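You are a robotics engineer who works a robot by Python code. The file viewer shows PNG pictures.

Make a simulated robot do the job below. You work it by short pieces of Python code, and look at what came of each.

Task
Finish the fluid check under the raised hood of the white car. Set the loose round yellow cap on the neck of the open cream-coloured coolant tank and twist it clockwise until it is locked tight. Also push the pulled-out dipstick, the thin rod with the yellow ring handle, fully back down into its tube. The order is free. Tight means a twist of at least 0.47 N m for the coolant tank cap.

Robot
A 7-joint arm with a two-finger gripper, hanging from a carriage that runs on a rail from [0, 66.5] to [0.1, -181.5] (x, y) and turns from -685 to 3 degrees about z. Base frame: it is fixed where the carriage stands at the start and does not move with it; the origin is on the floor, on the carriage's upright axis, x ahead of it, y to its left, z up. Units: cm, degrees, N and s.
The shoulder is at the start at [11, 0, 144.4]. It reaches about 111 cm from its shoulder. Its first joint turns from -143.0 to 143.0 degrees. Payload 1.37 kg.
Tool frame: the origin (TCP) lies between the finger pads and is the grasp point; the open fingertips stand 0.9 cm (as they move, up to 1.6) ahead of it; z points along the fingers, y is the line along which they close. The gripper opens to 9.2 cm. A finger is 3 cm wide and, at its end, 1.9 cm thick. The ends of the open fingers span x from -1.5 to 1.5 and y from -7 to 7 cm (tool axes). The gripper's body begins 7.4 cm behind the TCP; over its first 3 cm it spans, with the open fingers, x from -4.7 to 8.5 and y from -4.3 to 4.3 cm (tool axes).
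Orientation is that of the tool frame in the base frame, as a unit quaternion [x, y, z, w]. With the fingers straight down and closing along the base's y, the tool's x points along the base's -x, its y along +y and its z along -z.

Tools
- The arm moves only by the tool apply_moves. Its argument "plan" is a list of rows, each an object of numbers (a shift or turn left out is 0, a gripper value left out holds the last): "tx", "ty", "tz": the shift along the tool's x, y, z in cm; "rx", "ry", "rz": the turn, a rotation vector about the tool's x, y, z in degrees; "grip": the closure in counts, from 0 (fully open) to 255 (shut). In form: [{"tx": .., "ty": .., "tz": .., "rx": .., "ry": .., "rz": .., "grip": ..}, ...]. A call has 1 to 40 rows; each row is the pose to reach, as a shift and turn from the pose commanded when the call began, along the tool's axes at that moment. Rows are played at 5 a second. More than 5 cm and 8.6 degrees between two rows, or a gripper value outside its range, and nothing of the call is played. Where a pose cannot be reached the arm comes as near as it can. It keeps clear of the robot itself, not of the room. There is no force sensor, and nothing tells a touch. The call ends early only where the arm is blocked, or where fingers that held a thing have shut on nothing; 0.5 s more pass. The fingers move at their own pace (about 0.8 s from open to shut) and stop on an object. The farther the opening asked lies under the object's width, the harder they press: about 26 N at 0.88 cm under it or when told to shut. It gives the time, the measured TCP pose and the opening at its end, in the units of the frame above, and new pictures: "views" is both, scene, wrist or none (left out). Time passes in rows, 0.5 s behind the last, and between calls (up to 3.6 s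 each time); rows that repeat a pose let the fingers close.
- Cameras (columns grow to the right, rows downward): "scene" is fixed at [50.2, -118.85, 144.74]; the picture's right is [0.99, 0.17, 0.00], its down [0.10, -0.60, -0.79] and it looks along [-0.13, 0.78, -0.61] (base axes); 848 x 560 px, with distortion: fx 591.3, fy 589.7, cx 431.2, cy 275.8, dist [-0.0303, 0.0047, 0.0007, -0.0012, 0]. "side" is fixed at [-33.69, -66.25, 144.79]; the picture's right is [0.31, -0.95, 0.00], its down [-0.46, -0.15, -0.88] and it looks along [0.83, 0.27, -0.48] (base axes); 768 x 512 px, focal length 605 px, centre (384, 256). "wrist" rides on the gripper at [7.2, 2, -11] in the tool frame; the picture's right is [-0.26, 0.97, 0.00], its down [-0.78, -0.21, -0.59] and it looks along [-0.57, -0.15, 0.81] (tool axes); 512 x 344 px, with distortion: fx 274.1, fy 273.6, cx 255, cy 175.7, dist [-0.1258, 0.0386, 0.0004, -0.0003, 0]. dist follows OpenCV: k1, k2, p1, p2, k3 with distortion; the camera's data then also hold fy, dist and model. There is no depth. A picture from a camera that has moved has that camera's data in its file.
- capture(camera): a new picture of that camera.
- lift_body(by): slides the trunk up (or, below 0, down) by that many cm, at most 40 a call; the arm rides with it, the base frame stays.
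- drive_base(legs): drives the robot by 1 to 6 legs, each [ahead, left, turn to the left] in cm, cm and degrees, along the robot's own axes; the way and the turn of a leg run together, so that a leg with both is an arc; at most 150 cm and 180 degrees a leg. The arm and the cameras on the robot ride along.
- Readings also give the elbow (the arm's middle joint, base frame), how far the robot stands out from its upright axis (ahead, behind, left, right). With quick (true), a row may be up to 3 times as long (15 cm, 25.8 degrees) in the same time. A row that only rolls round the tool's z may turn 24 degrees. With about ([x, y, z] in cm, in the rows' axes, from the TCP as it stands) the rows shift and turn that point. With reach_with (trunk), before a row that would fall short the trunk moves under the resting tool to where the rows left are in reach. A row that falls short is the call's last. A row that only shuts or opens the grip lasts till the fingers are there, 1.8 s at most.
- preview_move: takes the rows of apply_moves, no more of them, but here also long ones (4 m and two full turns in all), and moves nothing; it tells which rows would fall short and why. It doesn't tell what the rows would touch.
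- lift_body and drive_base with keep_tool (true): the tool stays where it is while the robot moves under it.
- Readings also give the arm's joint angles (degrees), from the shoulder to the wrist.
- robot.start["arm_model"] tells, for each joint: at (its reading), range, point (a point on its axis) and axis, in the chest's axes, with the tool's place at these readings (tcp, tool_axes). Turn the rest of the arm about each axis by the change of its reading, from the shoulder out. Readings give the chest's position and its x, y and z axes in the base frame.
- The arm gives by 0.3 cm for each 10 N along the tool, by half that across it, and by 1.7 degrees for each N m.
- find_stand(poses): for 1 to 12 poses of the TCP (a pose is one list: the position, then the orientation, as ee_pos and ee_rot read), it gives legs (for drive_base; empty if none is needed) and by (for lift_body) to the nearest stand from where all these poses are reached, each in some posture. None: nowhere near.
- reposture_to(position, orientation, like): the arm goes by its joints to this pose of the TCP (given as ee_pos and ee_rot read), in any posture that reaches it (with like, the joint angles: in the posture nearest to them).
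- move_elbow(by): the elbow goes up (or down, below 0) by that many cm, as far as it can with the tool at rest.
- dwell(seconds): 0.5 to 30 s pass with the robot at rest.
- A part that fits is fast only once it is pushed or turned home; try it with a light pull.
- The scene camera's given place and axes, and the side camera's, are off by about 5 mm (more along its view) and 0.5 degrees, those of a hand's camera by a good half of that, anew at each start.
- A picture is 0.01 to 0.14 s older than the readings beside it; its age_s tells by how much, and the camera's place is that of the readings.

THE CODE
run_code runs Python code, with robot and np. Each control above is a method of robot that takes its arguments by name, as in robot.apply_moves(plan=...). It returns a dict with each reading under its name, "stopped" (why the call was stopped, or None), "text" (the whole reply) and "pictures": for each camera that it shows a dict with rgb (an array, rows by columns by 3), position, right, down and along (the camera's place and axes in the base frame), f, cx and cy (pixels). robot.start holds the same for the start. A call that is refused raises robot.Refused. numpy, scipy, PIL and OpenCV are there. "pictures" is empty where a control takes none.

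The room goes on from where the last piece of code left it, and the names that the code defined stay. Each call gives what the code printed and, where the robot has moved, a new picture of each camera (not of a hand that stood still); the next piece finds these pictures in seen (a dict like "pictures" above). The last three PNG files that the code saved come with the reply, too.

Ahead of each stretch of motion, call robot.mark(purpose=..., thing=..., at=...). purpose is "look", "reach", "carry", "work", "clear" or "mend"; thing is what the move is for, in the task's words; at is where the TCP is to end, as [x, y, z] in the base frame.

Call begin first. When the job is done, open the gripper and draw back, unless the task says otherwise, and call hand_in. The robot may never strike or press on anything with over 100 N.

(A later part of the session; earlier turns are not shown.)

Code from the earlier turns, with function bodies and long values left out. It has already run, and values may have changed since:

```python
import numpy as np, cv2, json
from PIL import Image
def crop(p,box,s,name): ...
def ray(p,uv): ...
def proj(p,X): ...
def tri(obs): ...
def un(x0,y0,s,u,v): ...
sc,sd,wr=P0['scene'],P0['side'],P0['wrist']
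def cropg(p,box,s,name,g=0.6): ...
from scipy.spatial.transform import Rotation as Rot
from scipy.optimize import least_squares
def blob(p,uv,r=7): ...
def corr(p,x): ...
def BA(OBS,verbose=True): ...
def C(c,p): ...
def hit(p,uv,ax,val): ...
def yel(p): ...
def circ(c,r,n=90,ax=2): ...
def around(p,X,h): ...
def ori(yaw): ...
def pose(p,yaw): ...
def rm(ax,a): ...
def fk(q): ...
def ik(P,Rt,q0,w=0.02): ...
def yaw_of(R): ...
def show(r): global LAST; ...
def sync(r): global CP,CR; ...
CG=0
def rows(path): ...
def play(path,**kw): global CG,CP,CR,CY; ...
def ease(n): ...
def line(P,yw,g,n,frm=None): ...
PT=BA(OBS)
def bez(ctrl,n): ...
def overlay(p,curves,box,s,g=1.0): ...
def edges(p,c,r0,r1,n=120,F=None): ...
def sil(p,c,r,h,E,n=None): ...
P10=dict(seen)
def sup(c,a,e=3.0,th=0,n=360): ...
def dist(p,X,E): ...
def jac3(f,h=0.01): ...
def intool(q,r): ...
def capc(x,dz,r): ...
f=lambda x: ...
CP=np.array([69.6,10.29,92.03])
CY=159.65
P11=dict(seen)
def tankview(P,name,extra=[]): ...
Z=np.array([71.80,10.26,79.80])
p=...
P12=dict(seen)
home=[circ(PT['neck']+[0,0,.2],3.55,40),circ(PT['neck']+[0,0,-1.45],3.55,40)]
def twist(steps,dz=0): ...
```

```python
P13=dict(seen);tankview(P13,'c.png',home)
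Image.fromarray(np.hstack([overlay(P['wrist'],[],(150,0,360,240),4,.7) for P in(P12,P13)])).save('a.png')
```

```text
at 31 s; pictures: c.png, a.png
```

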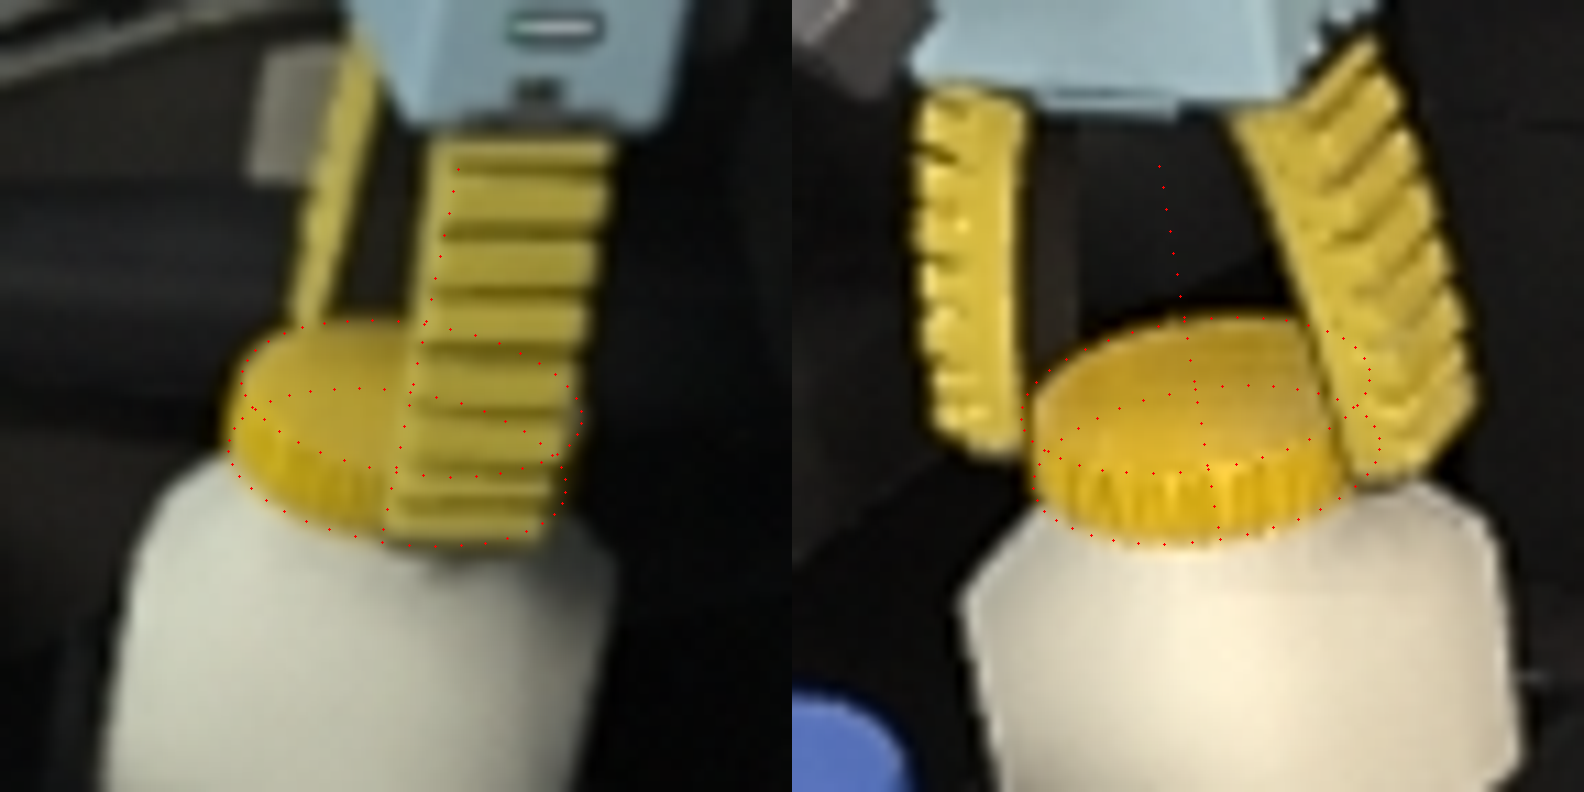

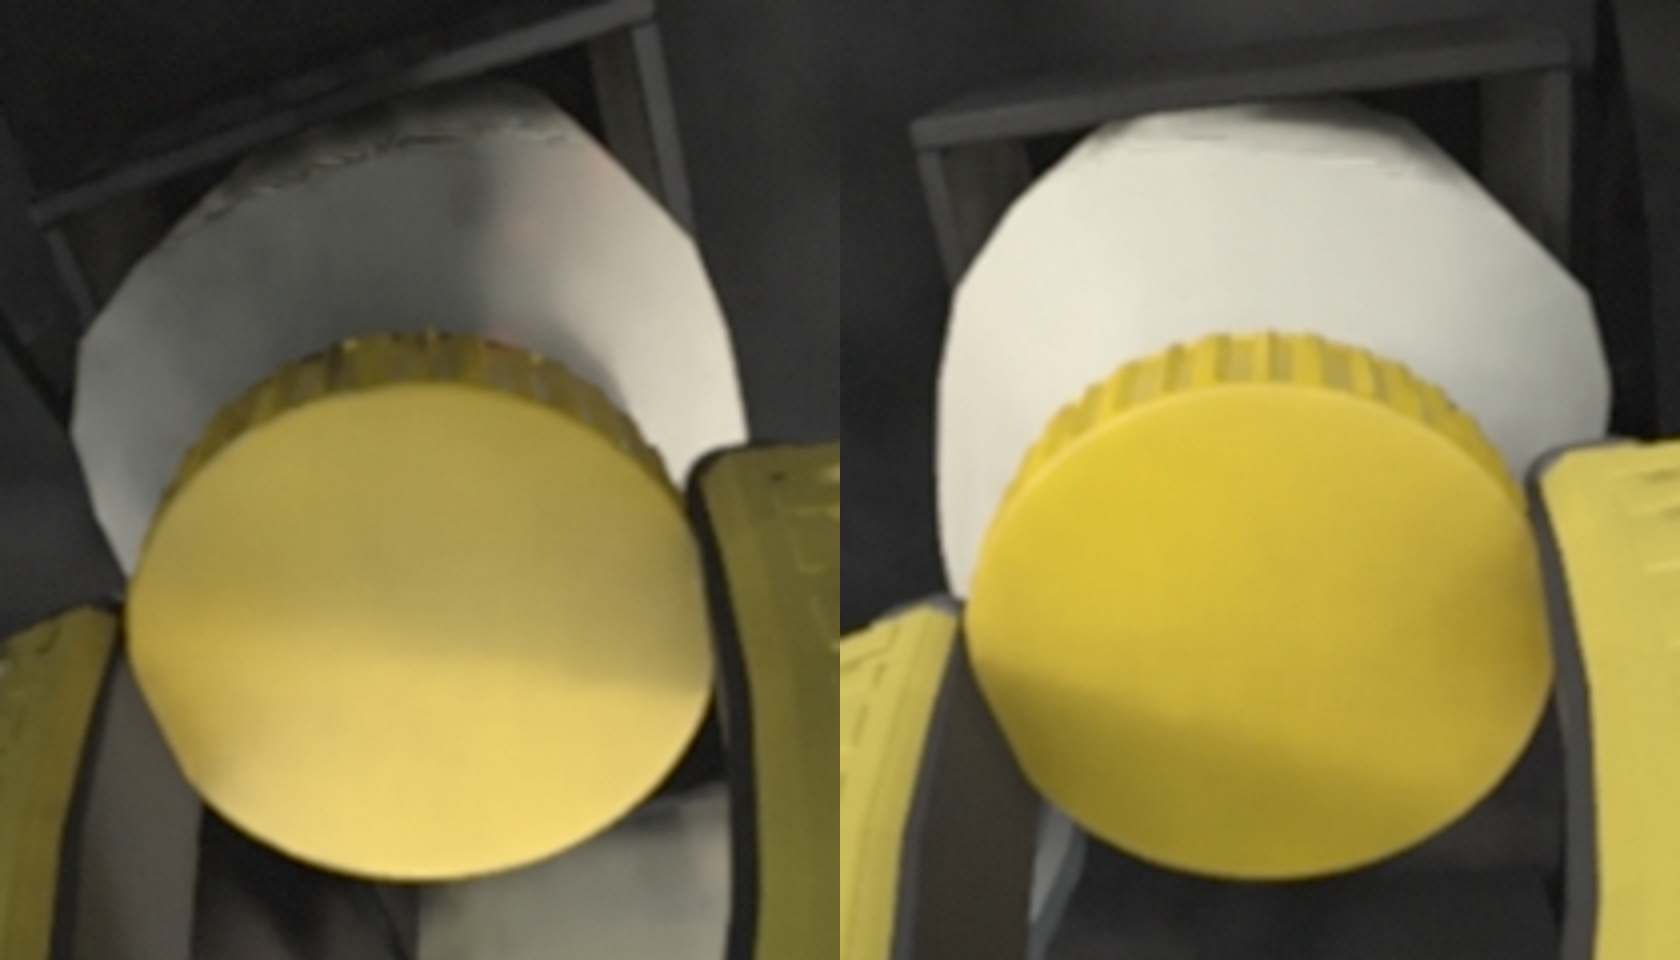

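```python
def ortho(P,z,c=(72.0,10.3),h=9,s=45,g=.6):
    q=C('wrist',P['wrist']);n=int(2*h*s);gx=(np.arange(n)+.5)/s-h
    X,Y=np.meshgrid(gx+c[0],-gx+c[1]);uv=proj(q,np.c_[X.ravel(),Y.ravel(),np.full(n*n,z)]).reshape(n,n,2).astype(np.float32)
    im=cv2.remap((255*(q['rgb']/255.)**g).astype(np.uint8),uv[...,0],uv[...,1],cv2.INTER_CUBIC)
    return im
def draw(im,X,c=(72.0,10.3),h=9,s=45,col=(255,0,0)):
    for x in X: cv2.circle(im,(int((x[0]-c[0]+h)*s),int((-(x[1]-c[1])+h)*s)),1,col,-1)
    return im
T10=[un(150,0,5,*x) for x in [(168,232),(180,300),(188,160),(240,395),(300,470),(745,260),(743,320),(712,390),(715,185),(670,430)]]
T12=[un(150,0,4,*x) for x in [(72,425),(80,345),(95,520),(130,595),(692,237),(725,320),(745,430)]]
T13=[un(150,0,4,x[0]-840,x[1]) for x in [(955,295),(938,380),(940,500),(950,585),(1590,293),(1610,385),(1607,430)]]
for P,Tt,th0 in((P10,T10,0),(P12,T12,0),(P13,T13,-.2)):
    q=C('wrist',P['wrist'])
    f=lambda x:np.r_[dist(q,sup([x[0],x[1],75.3],x[2],3.0,x[3]),Tt),(x[:2]-[72.0,10.3])/.15]
    s=least_squares(f,[72,10.3,5,th0],jac=jac3(f));print(s.x.round(2),np.degrees(s.x[3]),np.abs(s.fun).mean())
    P['fit']=s.x
Image.fromarray(np.hstack([draw(ortho(P,75.3,s=32),sup([*P['fit'][:2],75.3],P['fit'][2],3,P['fit'][3],80),s=32) for P in(P10,P12,P13)])).save('a.png')
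print('bracket corner',tri([(C('side',sd),un(130,220,6,552,440)),(C('wrist',P13['wrist']),un(150,0,4,915-840,148))]))
```

```text
[ 7.191e+01  1.037e+01  4.990e+00 -1.000e-02] -0.5086731506637346 0.25868292131723297
[ 7.184e+01  1.047e+01  5.100e+00 -3.000e-02] -1.5061084950819876 0.5314281812734645
[72.06 10.43  5.02 -0.28] -16.196640676415118 0.3201434235918053
bracket corner (array([66.85,  5.06, 70.71]), [0.05, 0.05])
at 31 s; pictures: a.png
```

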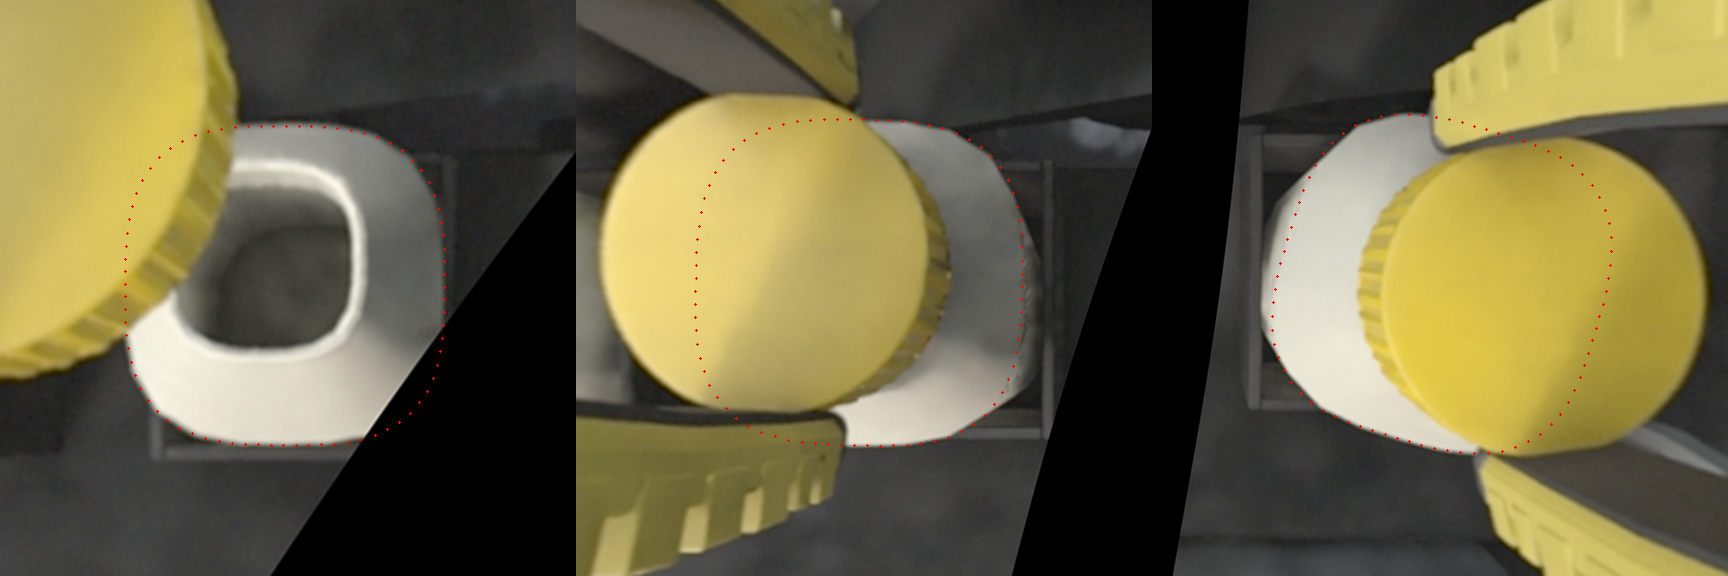

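```python
r=twist([12,17,17,17,12],-0.06)
P14=dict(seen)
def chk(P,th=-16.2):
    return draw(ortho(P,75.3,s=40),sup([72.0,10.4,75.3],5.03,3,np.radians(th),80),s=40)
Image.fromarray(np.hstack([chk(P14),overlay(P14['wrist'],[],(135,0,375,240),3,.7)])).save('a.png');tankview(P14,'c.png',home)
```

```text
t 33.0 pos [72.02, 10.56, 79.67] yaw -65.5 zaxis [ 5.0e-04  4.4e-03 -1.0e+00] w 6.81 q [-62.3, 30.0, 24.4, -0.9, 0.3, -28.7, 78.7] stop None
turned 245.0 lag 1.85
at 33 s; pictures: scene, wrist, side, a.png, c.png
```

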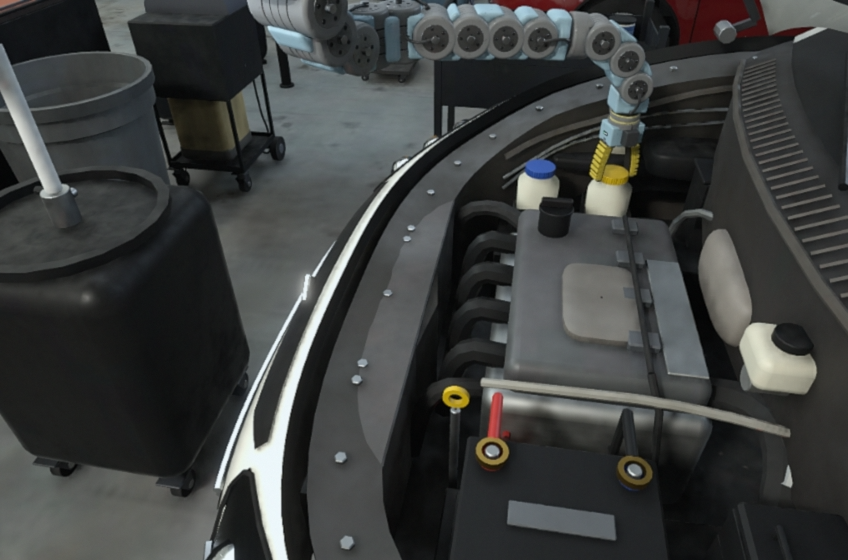

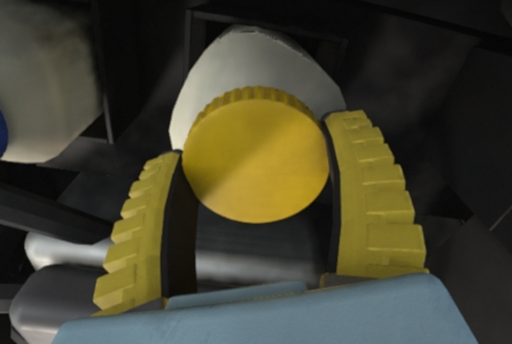

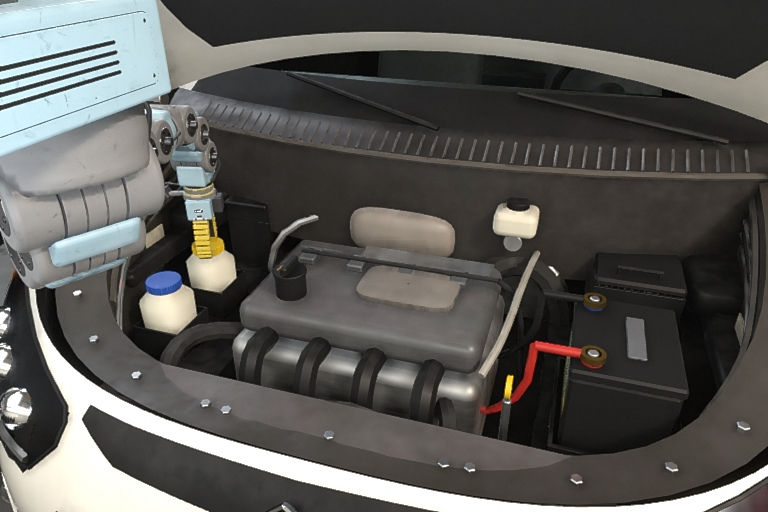

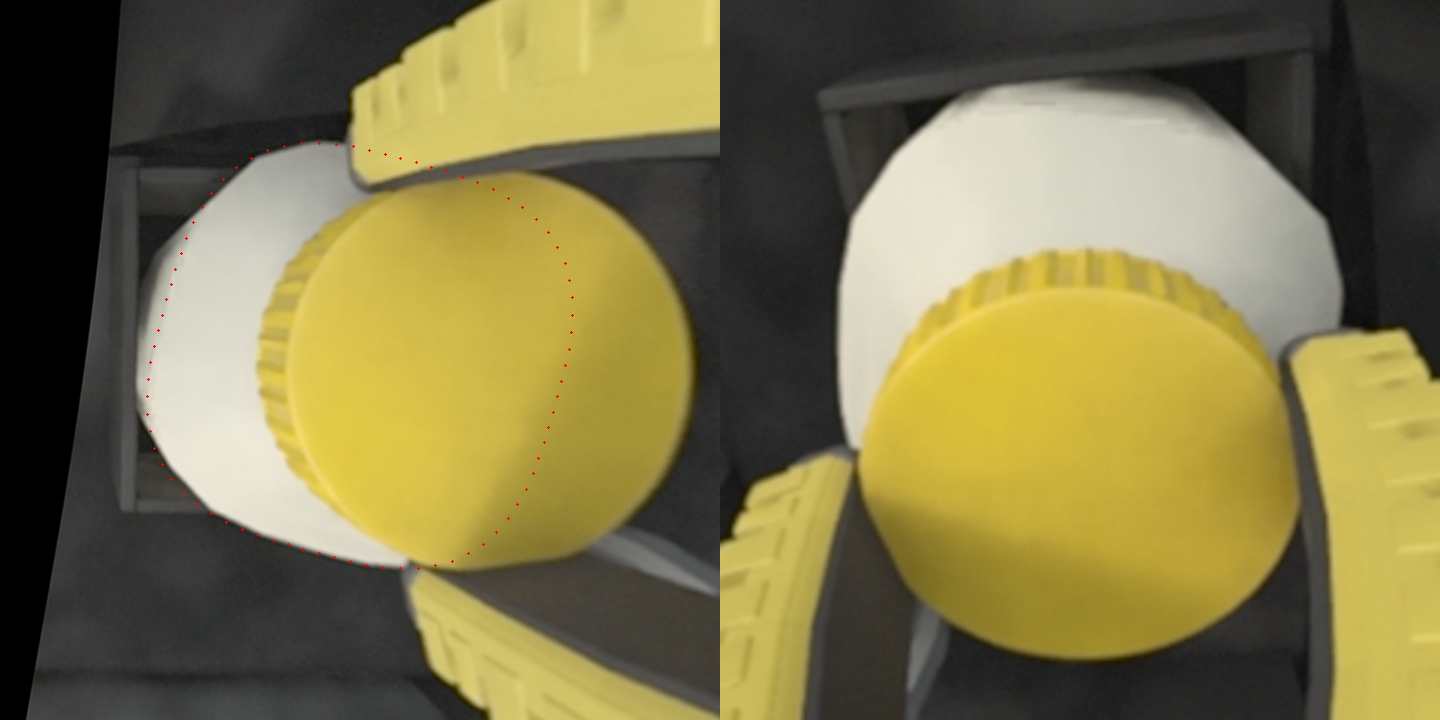

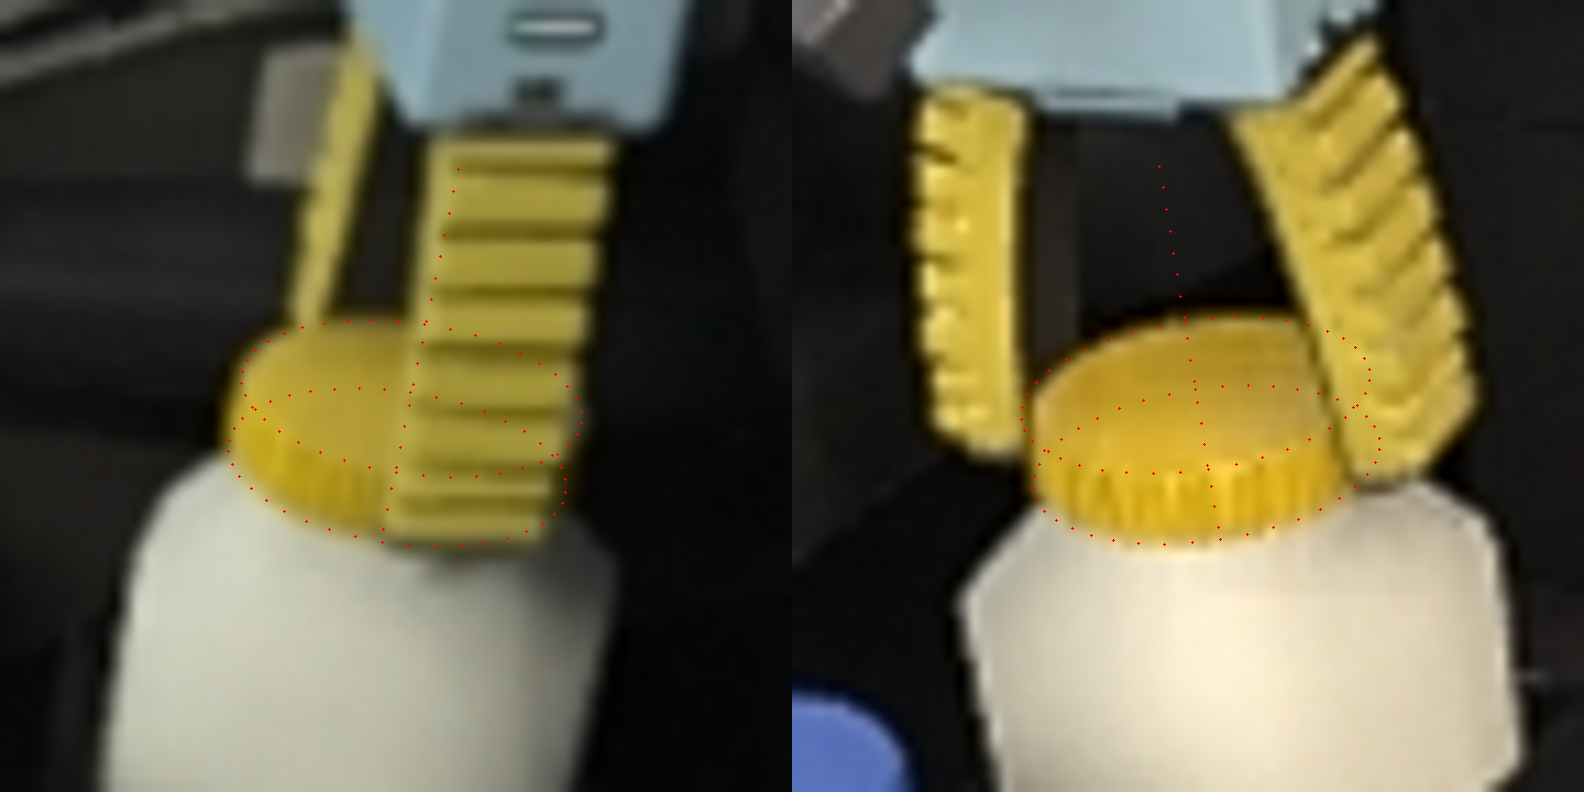

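```python
P14=dict(seen)
Image.fromarray(np.hstack([chk(P14),overlay(P14['wrist'],[],(135,0,375,240),3,.7)])).save('a.png');tankview(P14,'c.png',home)
Image.fromarray(np.vstack([overlay(P['wrist'],[],(170,70,340,160),7,.9) for P in(P13,P14)])).save('b.png')
```

```text
at 33 s; pictures: a.png, c.png, b.png
```

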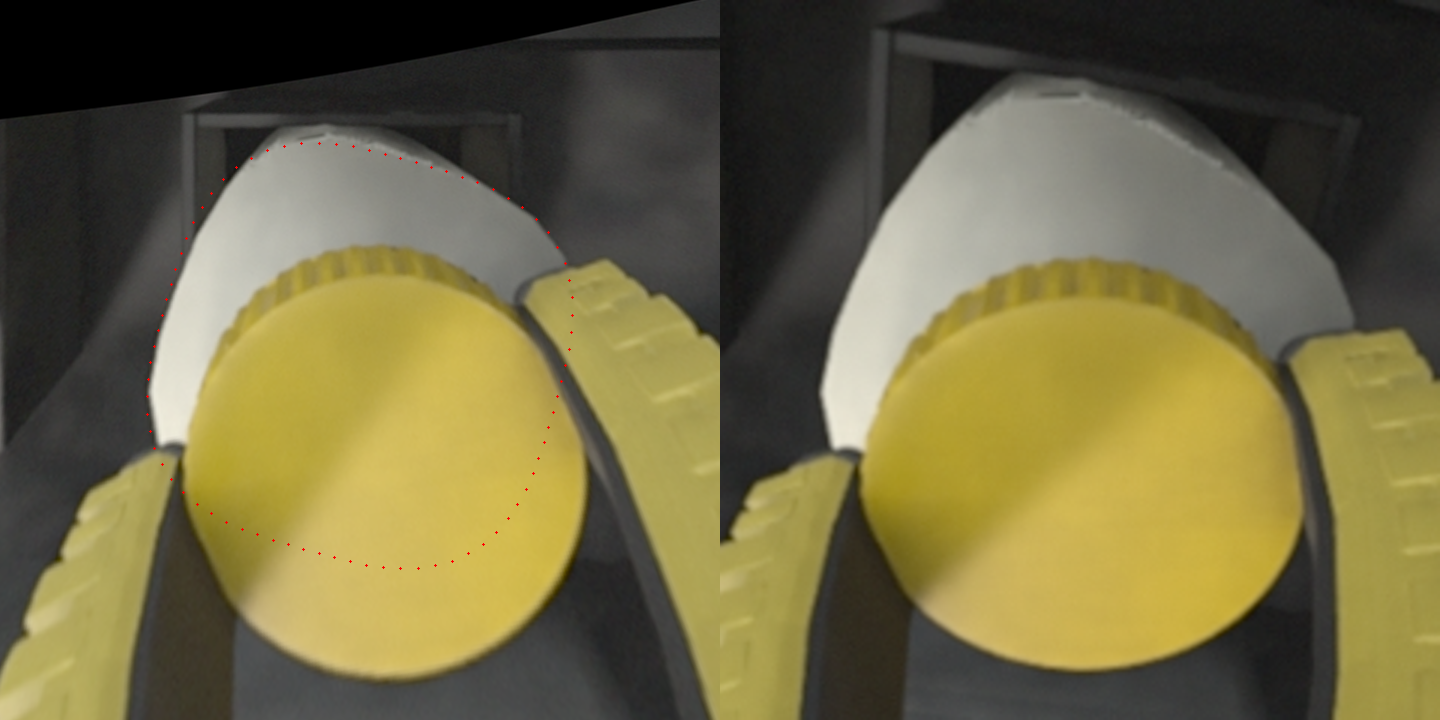

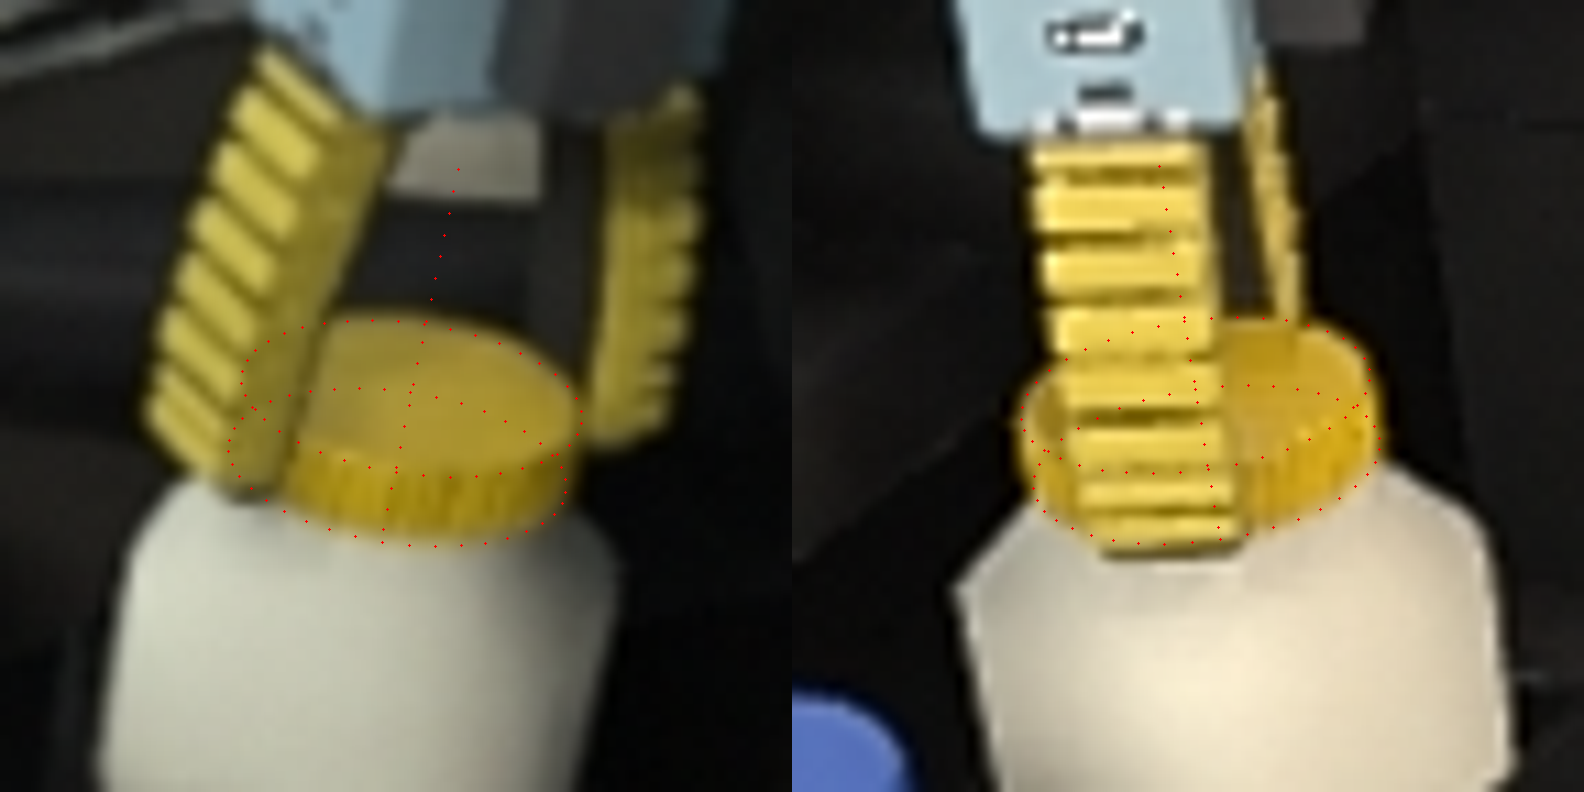

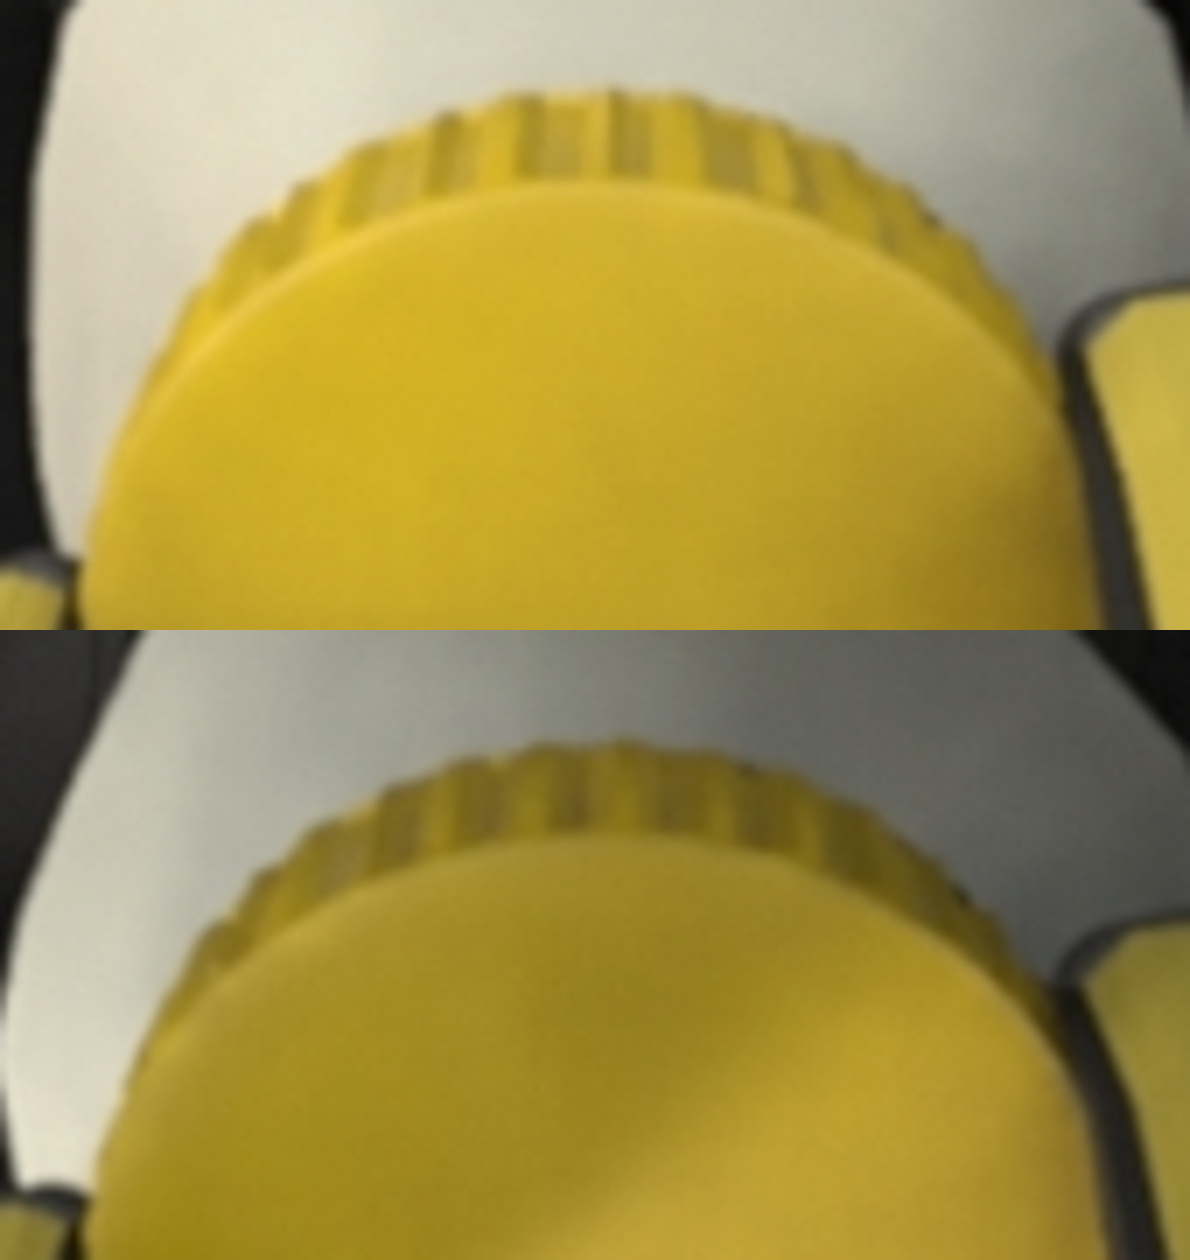

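```python
T14=[un(135,0,3,x[0]-720,x[1]) for x in [(822,390),(832,440),(835,330),(880,225),(925,155),(975,110),(1335,262),(1352,318),(1290,215)]]
q=C('wrist',P14['wrist'])
f=lambda x:np.r_[dist(q,sup([x[0],x[1],75.3],x[2],3.0,x[3]),T14),(x[:2]-[72.0,10.4])/.15]
s=least_squares(f,[72,10.3,5,-.3],jac=jac3(f));print('tank',s.x.round(2),np.degrees(s.x[3]),np.abs(s.fun).mean())
F=np.array([70.0,9.0,99.0])
p=[(CP.copy(),CY,0)]+[(x,CY,0) for x in bez([CP,CP+[0,0,8],CP+[0,0,13],F],8)]
pv=robot.preview_move(plan=rows(p))['text'];print(pv)
if 'every row' in pv and abs(np.degrees(s.x[3]))<26:
    robot.mark(purpose='clear',thing='yellow cap on the coolant tank',at=list(map(float,F)))
    r=play(p)
```

```text
tank [72.08 10.54  4.94 -0.36] -20.69378682615009 0.5345920272872753
every row is in reach
t 35.9 pos [70.11, 9.15, 98.92] yaw -67.67 zaxis [ 0.0017  0.0061 -1.    ] w 9.14 q [-71.2, 33.9, 29.4, 4.6, -10.8, -38.0, 75.7] stop None
at 36 s; pictures: scene, wrist, side
```

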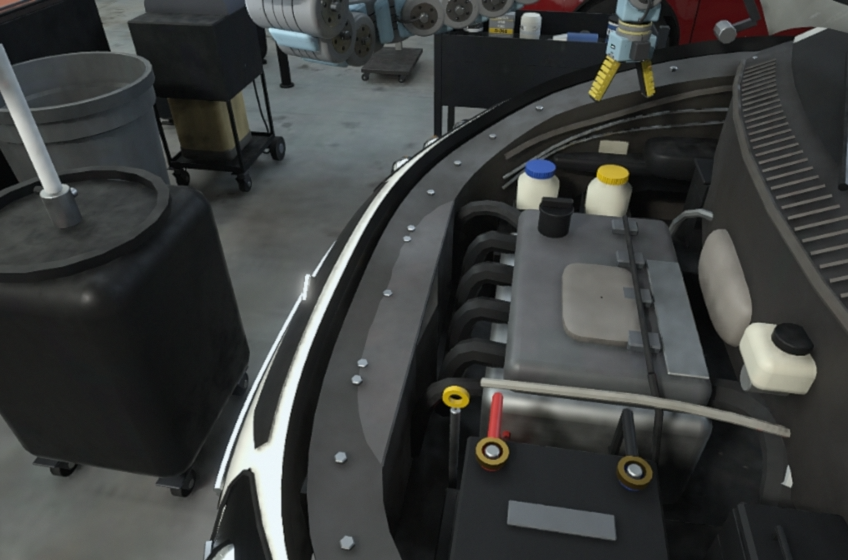

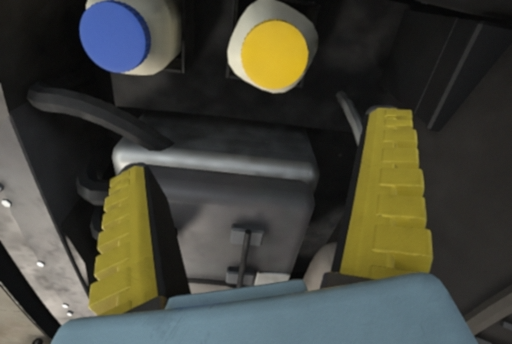

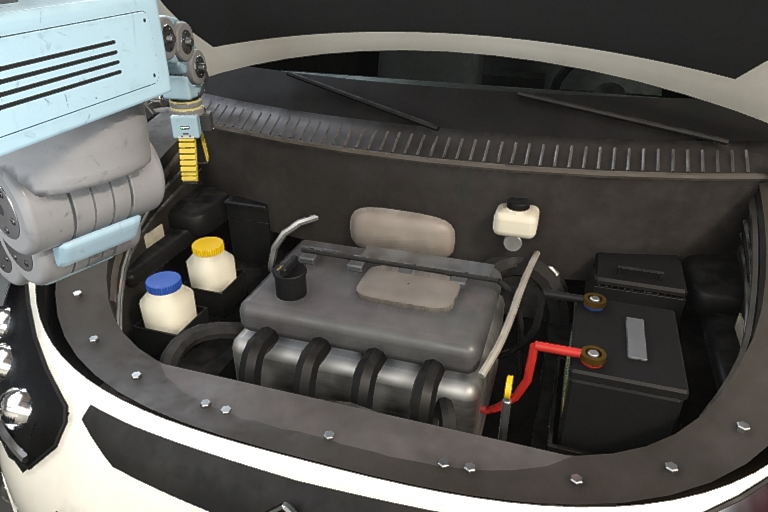

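```python
P15=dict(seen);bl=PT['blue'];nk=PT['neck']
cv=home+[circ(bl,3.55,40),circ(bl-[0,0,1.65],3.55,40)]
Image.fromarray(np.hstack([overlay(C(c,P15[c]),cv,around(C(c,P15[c]),(nk+bl)/2-[0,0,2],62),7) for c in('scene','side')])).save('c.png')
Image.fromarray(np.hstack([chk(P15,-20),overlay(P15['wrist'],[],(135,0,375,240),3,.7)])).save('a.png')
rg=PT['tube']+[0,0,2.75];cv=[circ(rg+[0,d,0],1.93,50,1) for d in(-.43,.43)]
Image.fromarray(np.hstack([overlay(C(c,P[c]),cv,around(C(c,P[c]),rg+[0,0,-1],25),11,.7) for c,P in(('side',P15),('scene',P15))])).save('b.png')
```

```text
at 36 s; pictures: c.png, a.png, b.png
```

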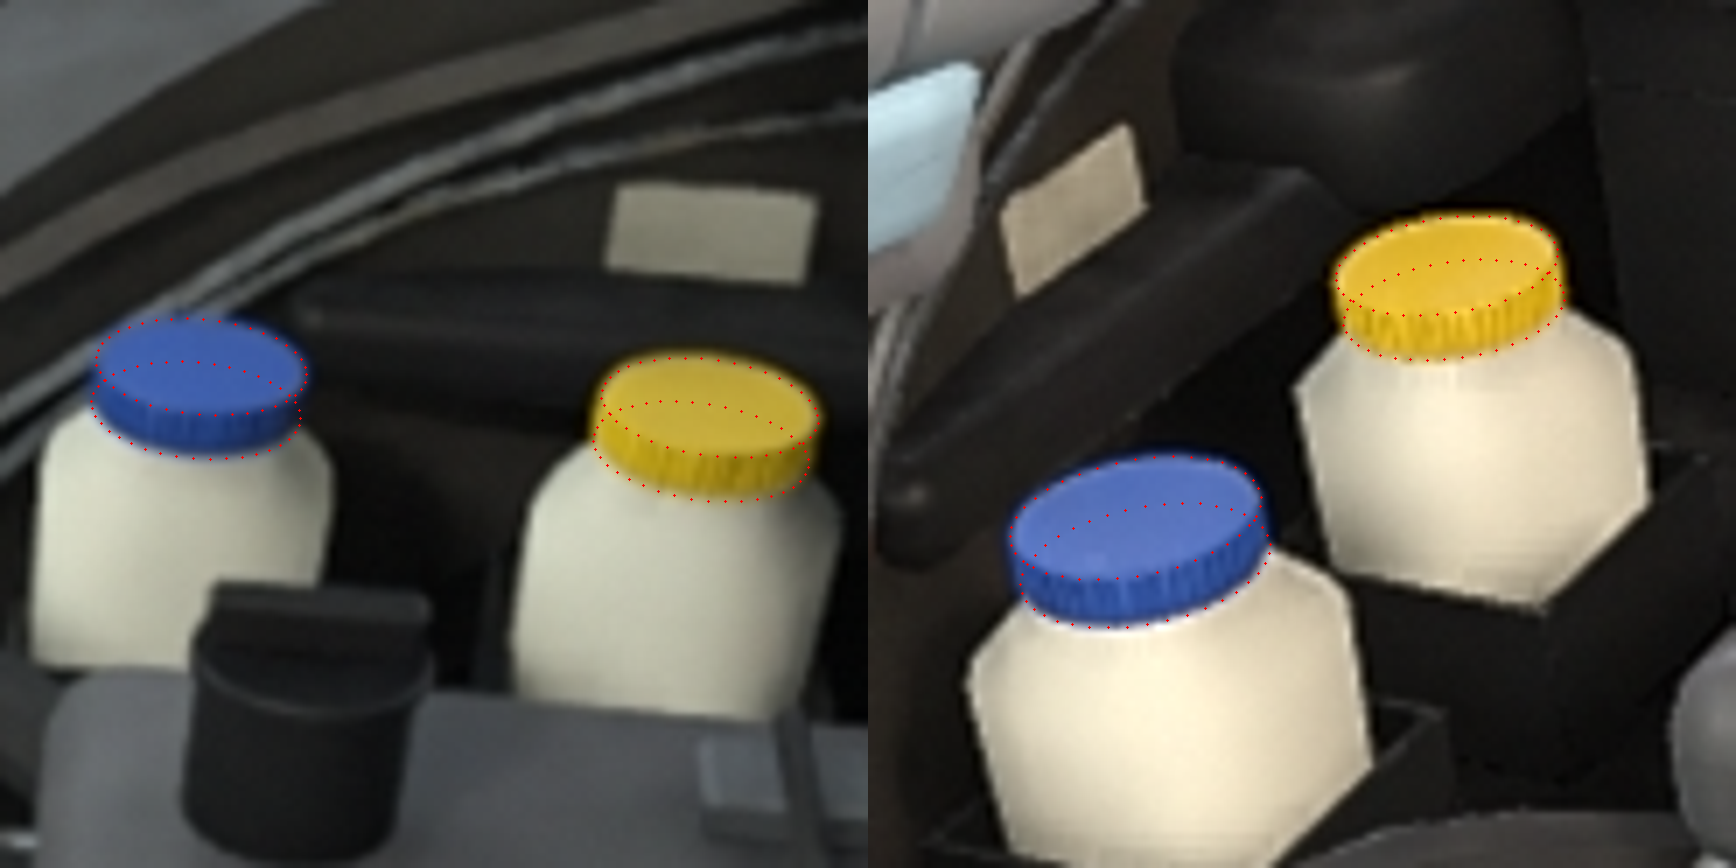

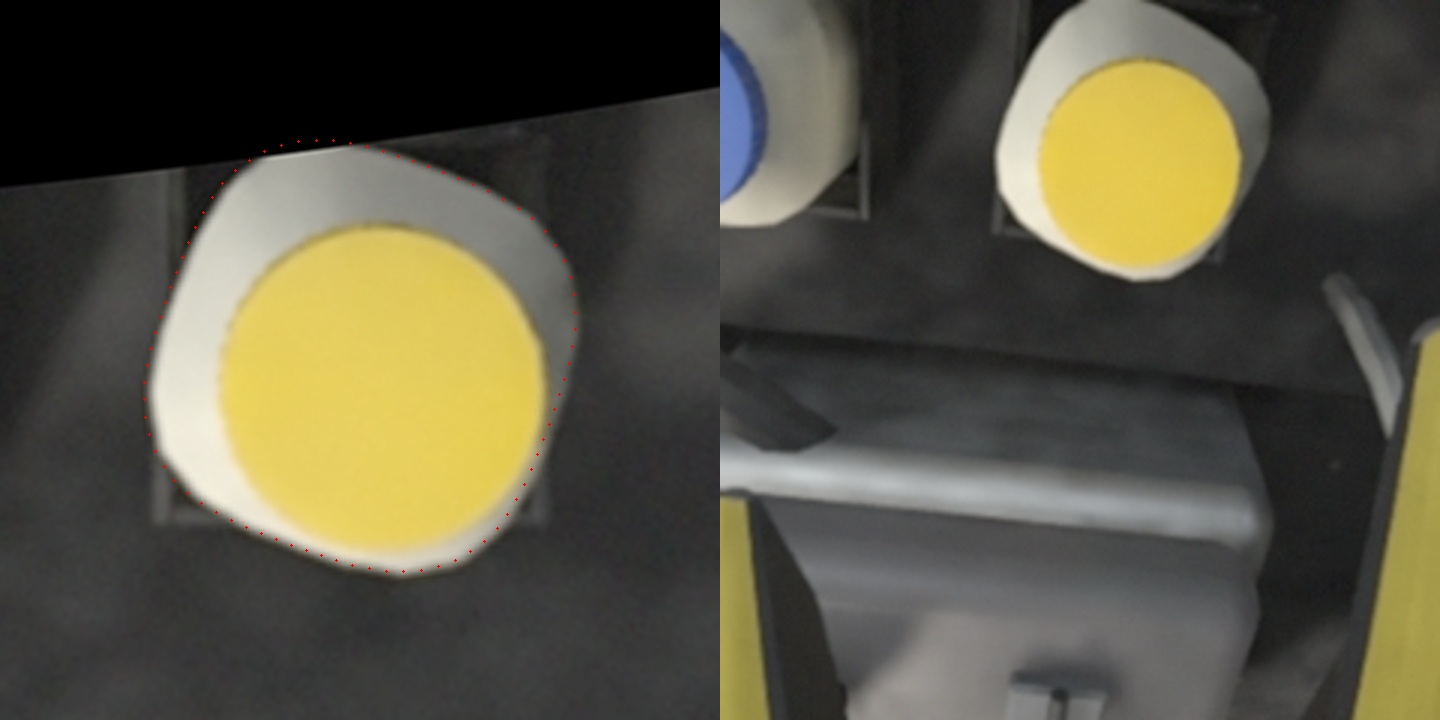

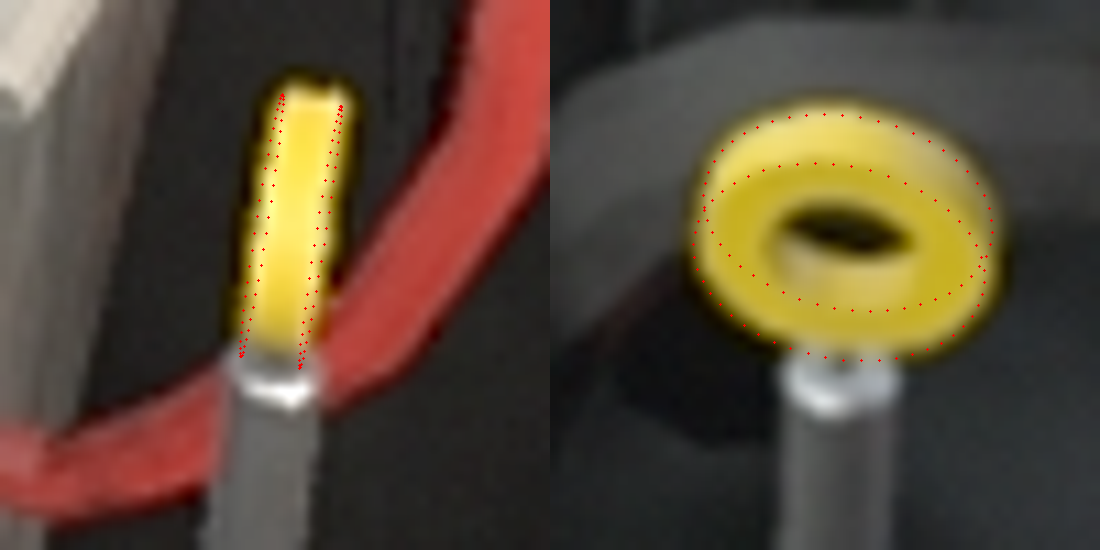

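Request:
hand_in()

```text
Handed in.
```

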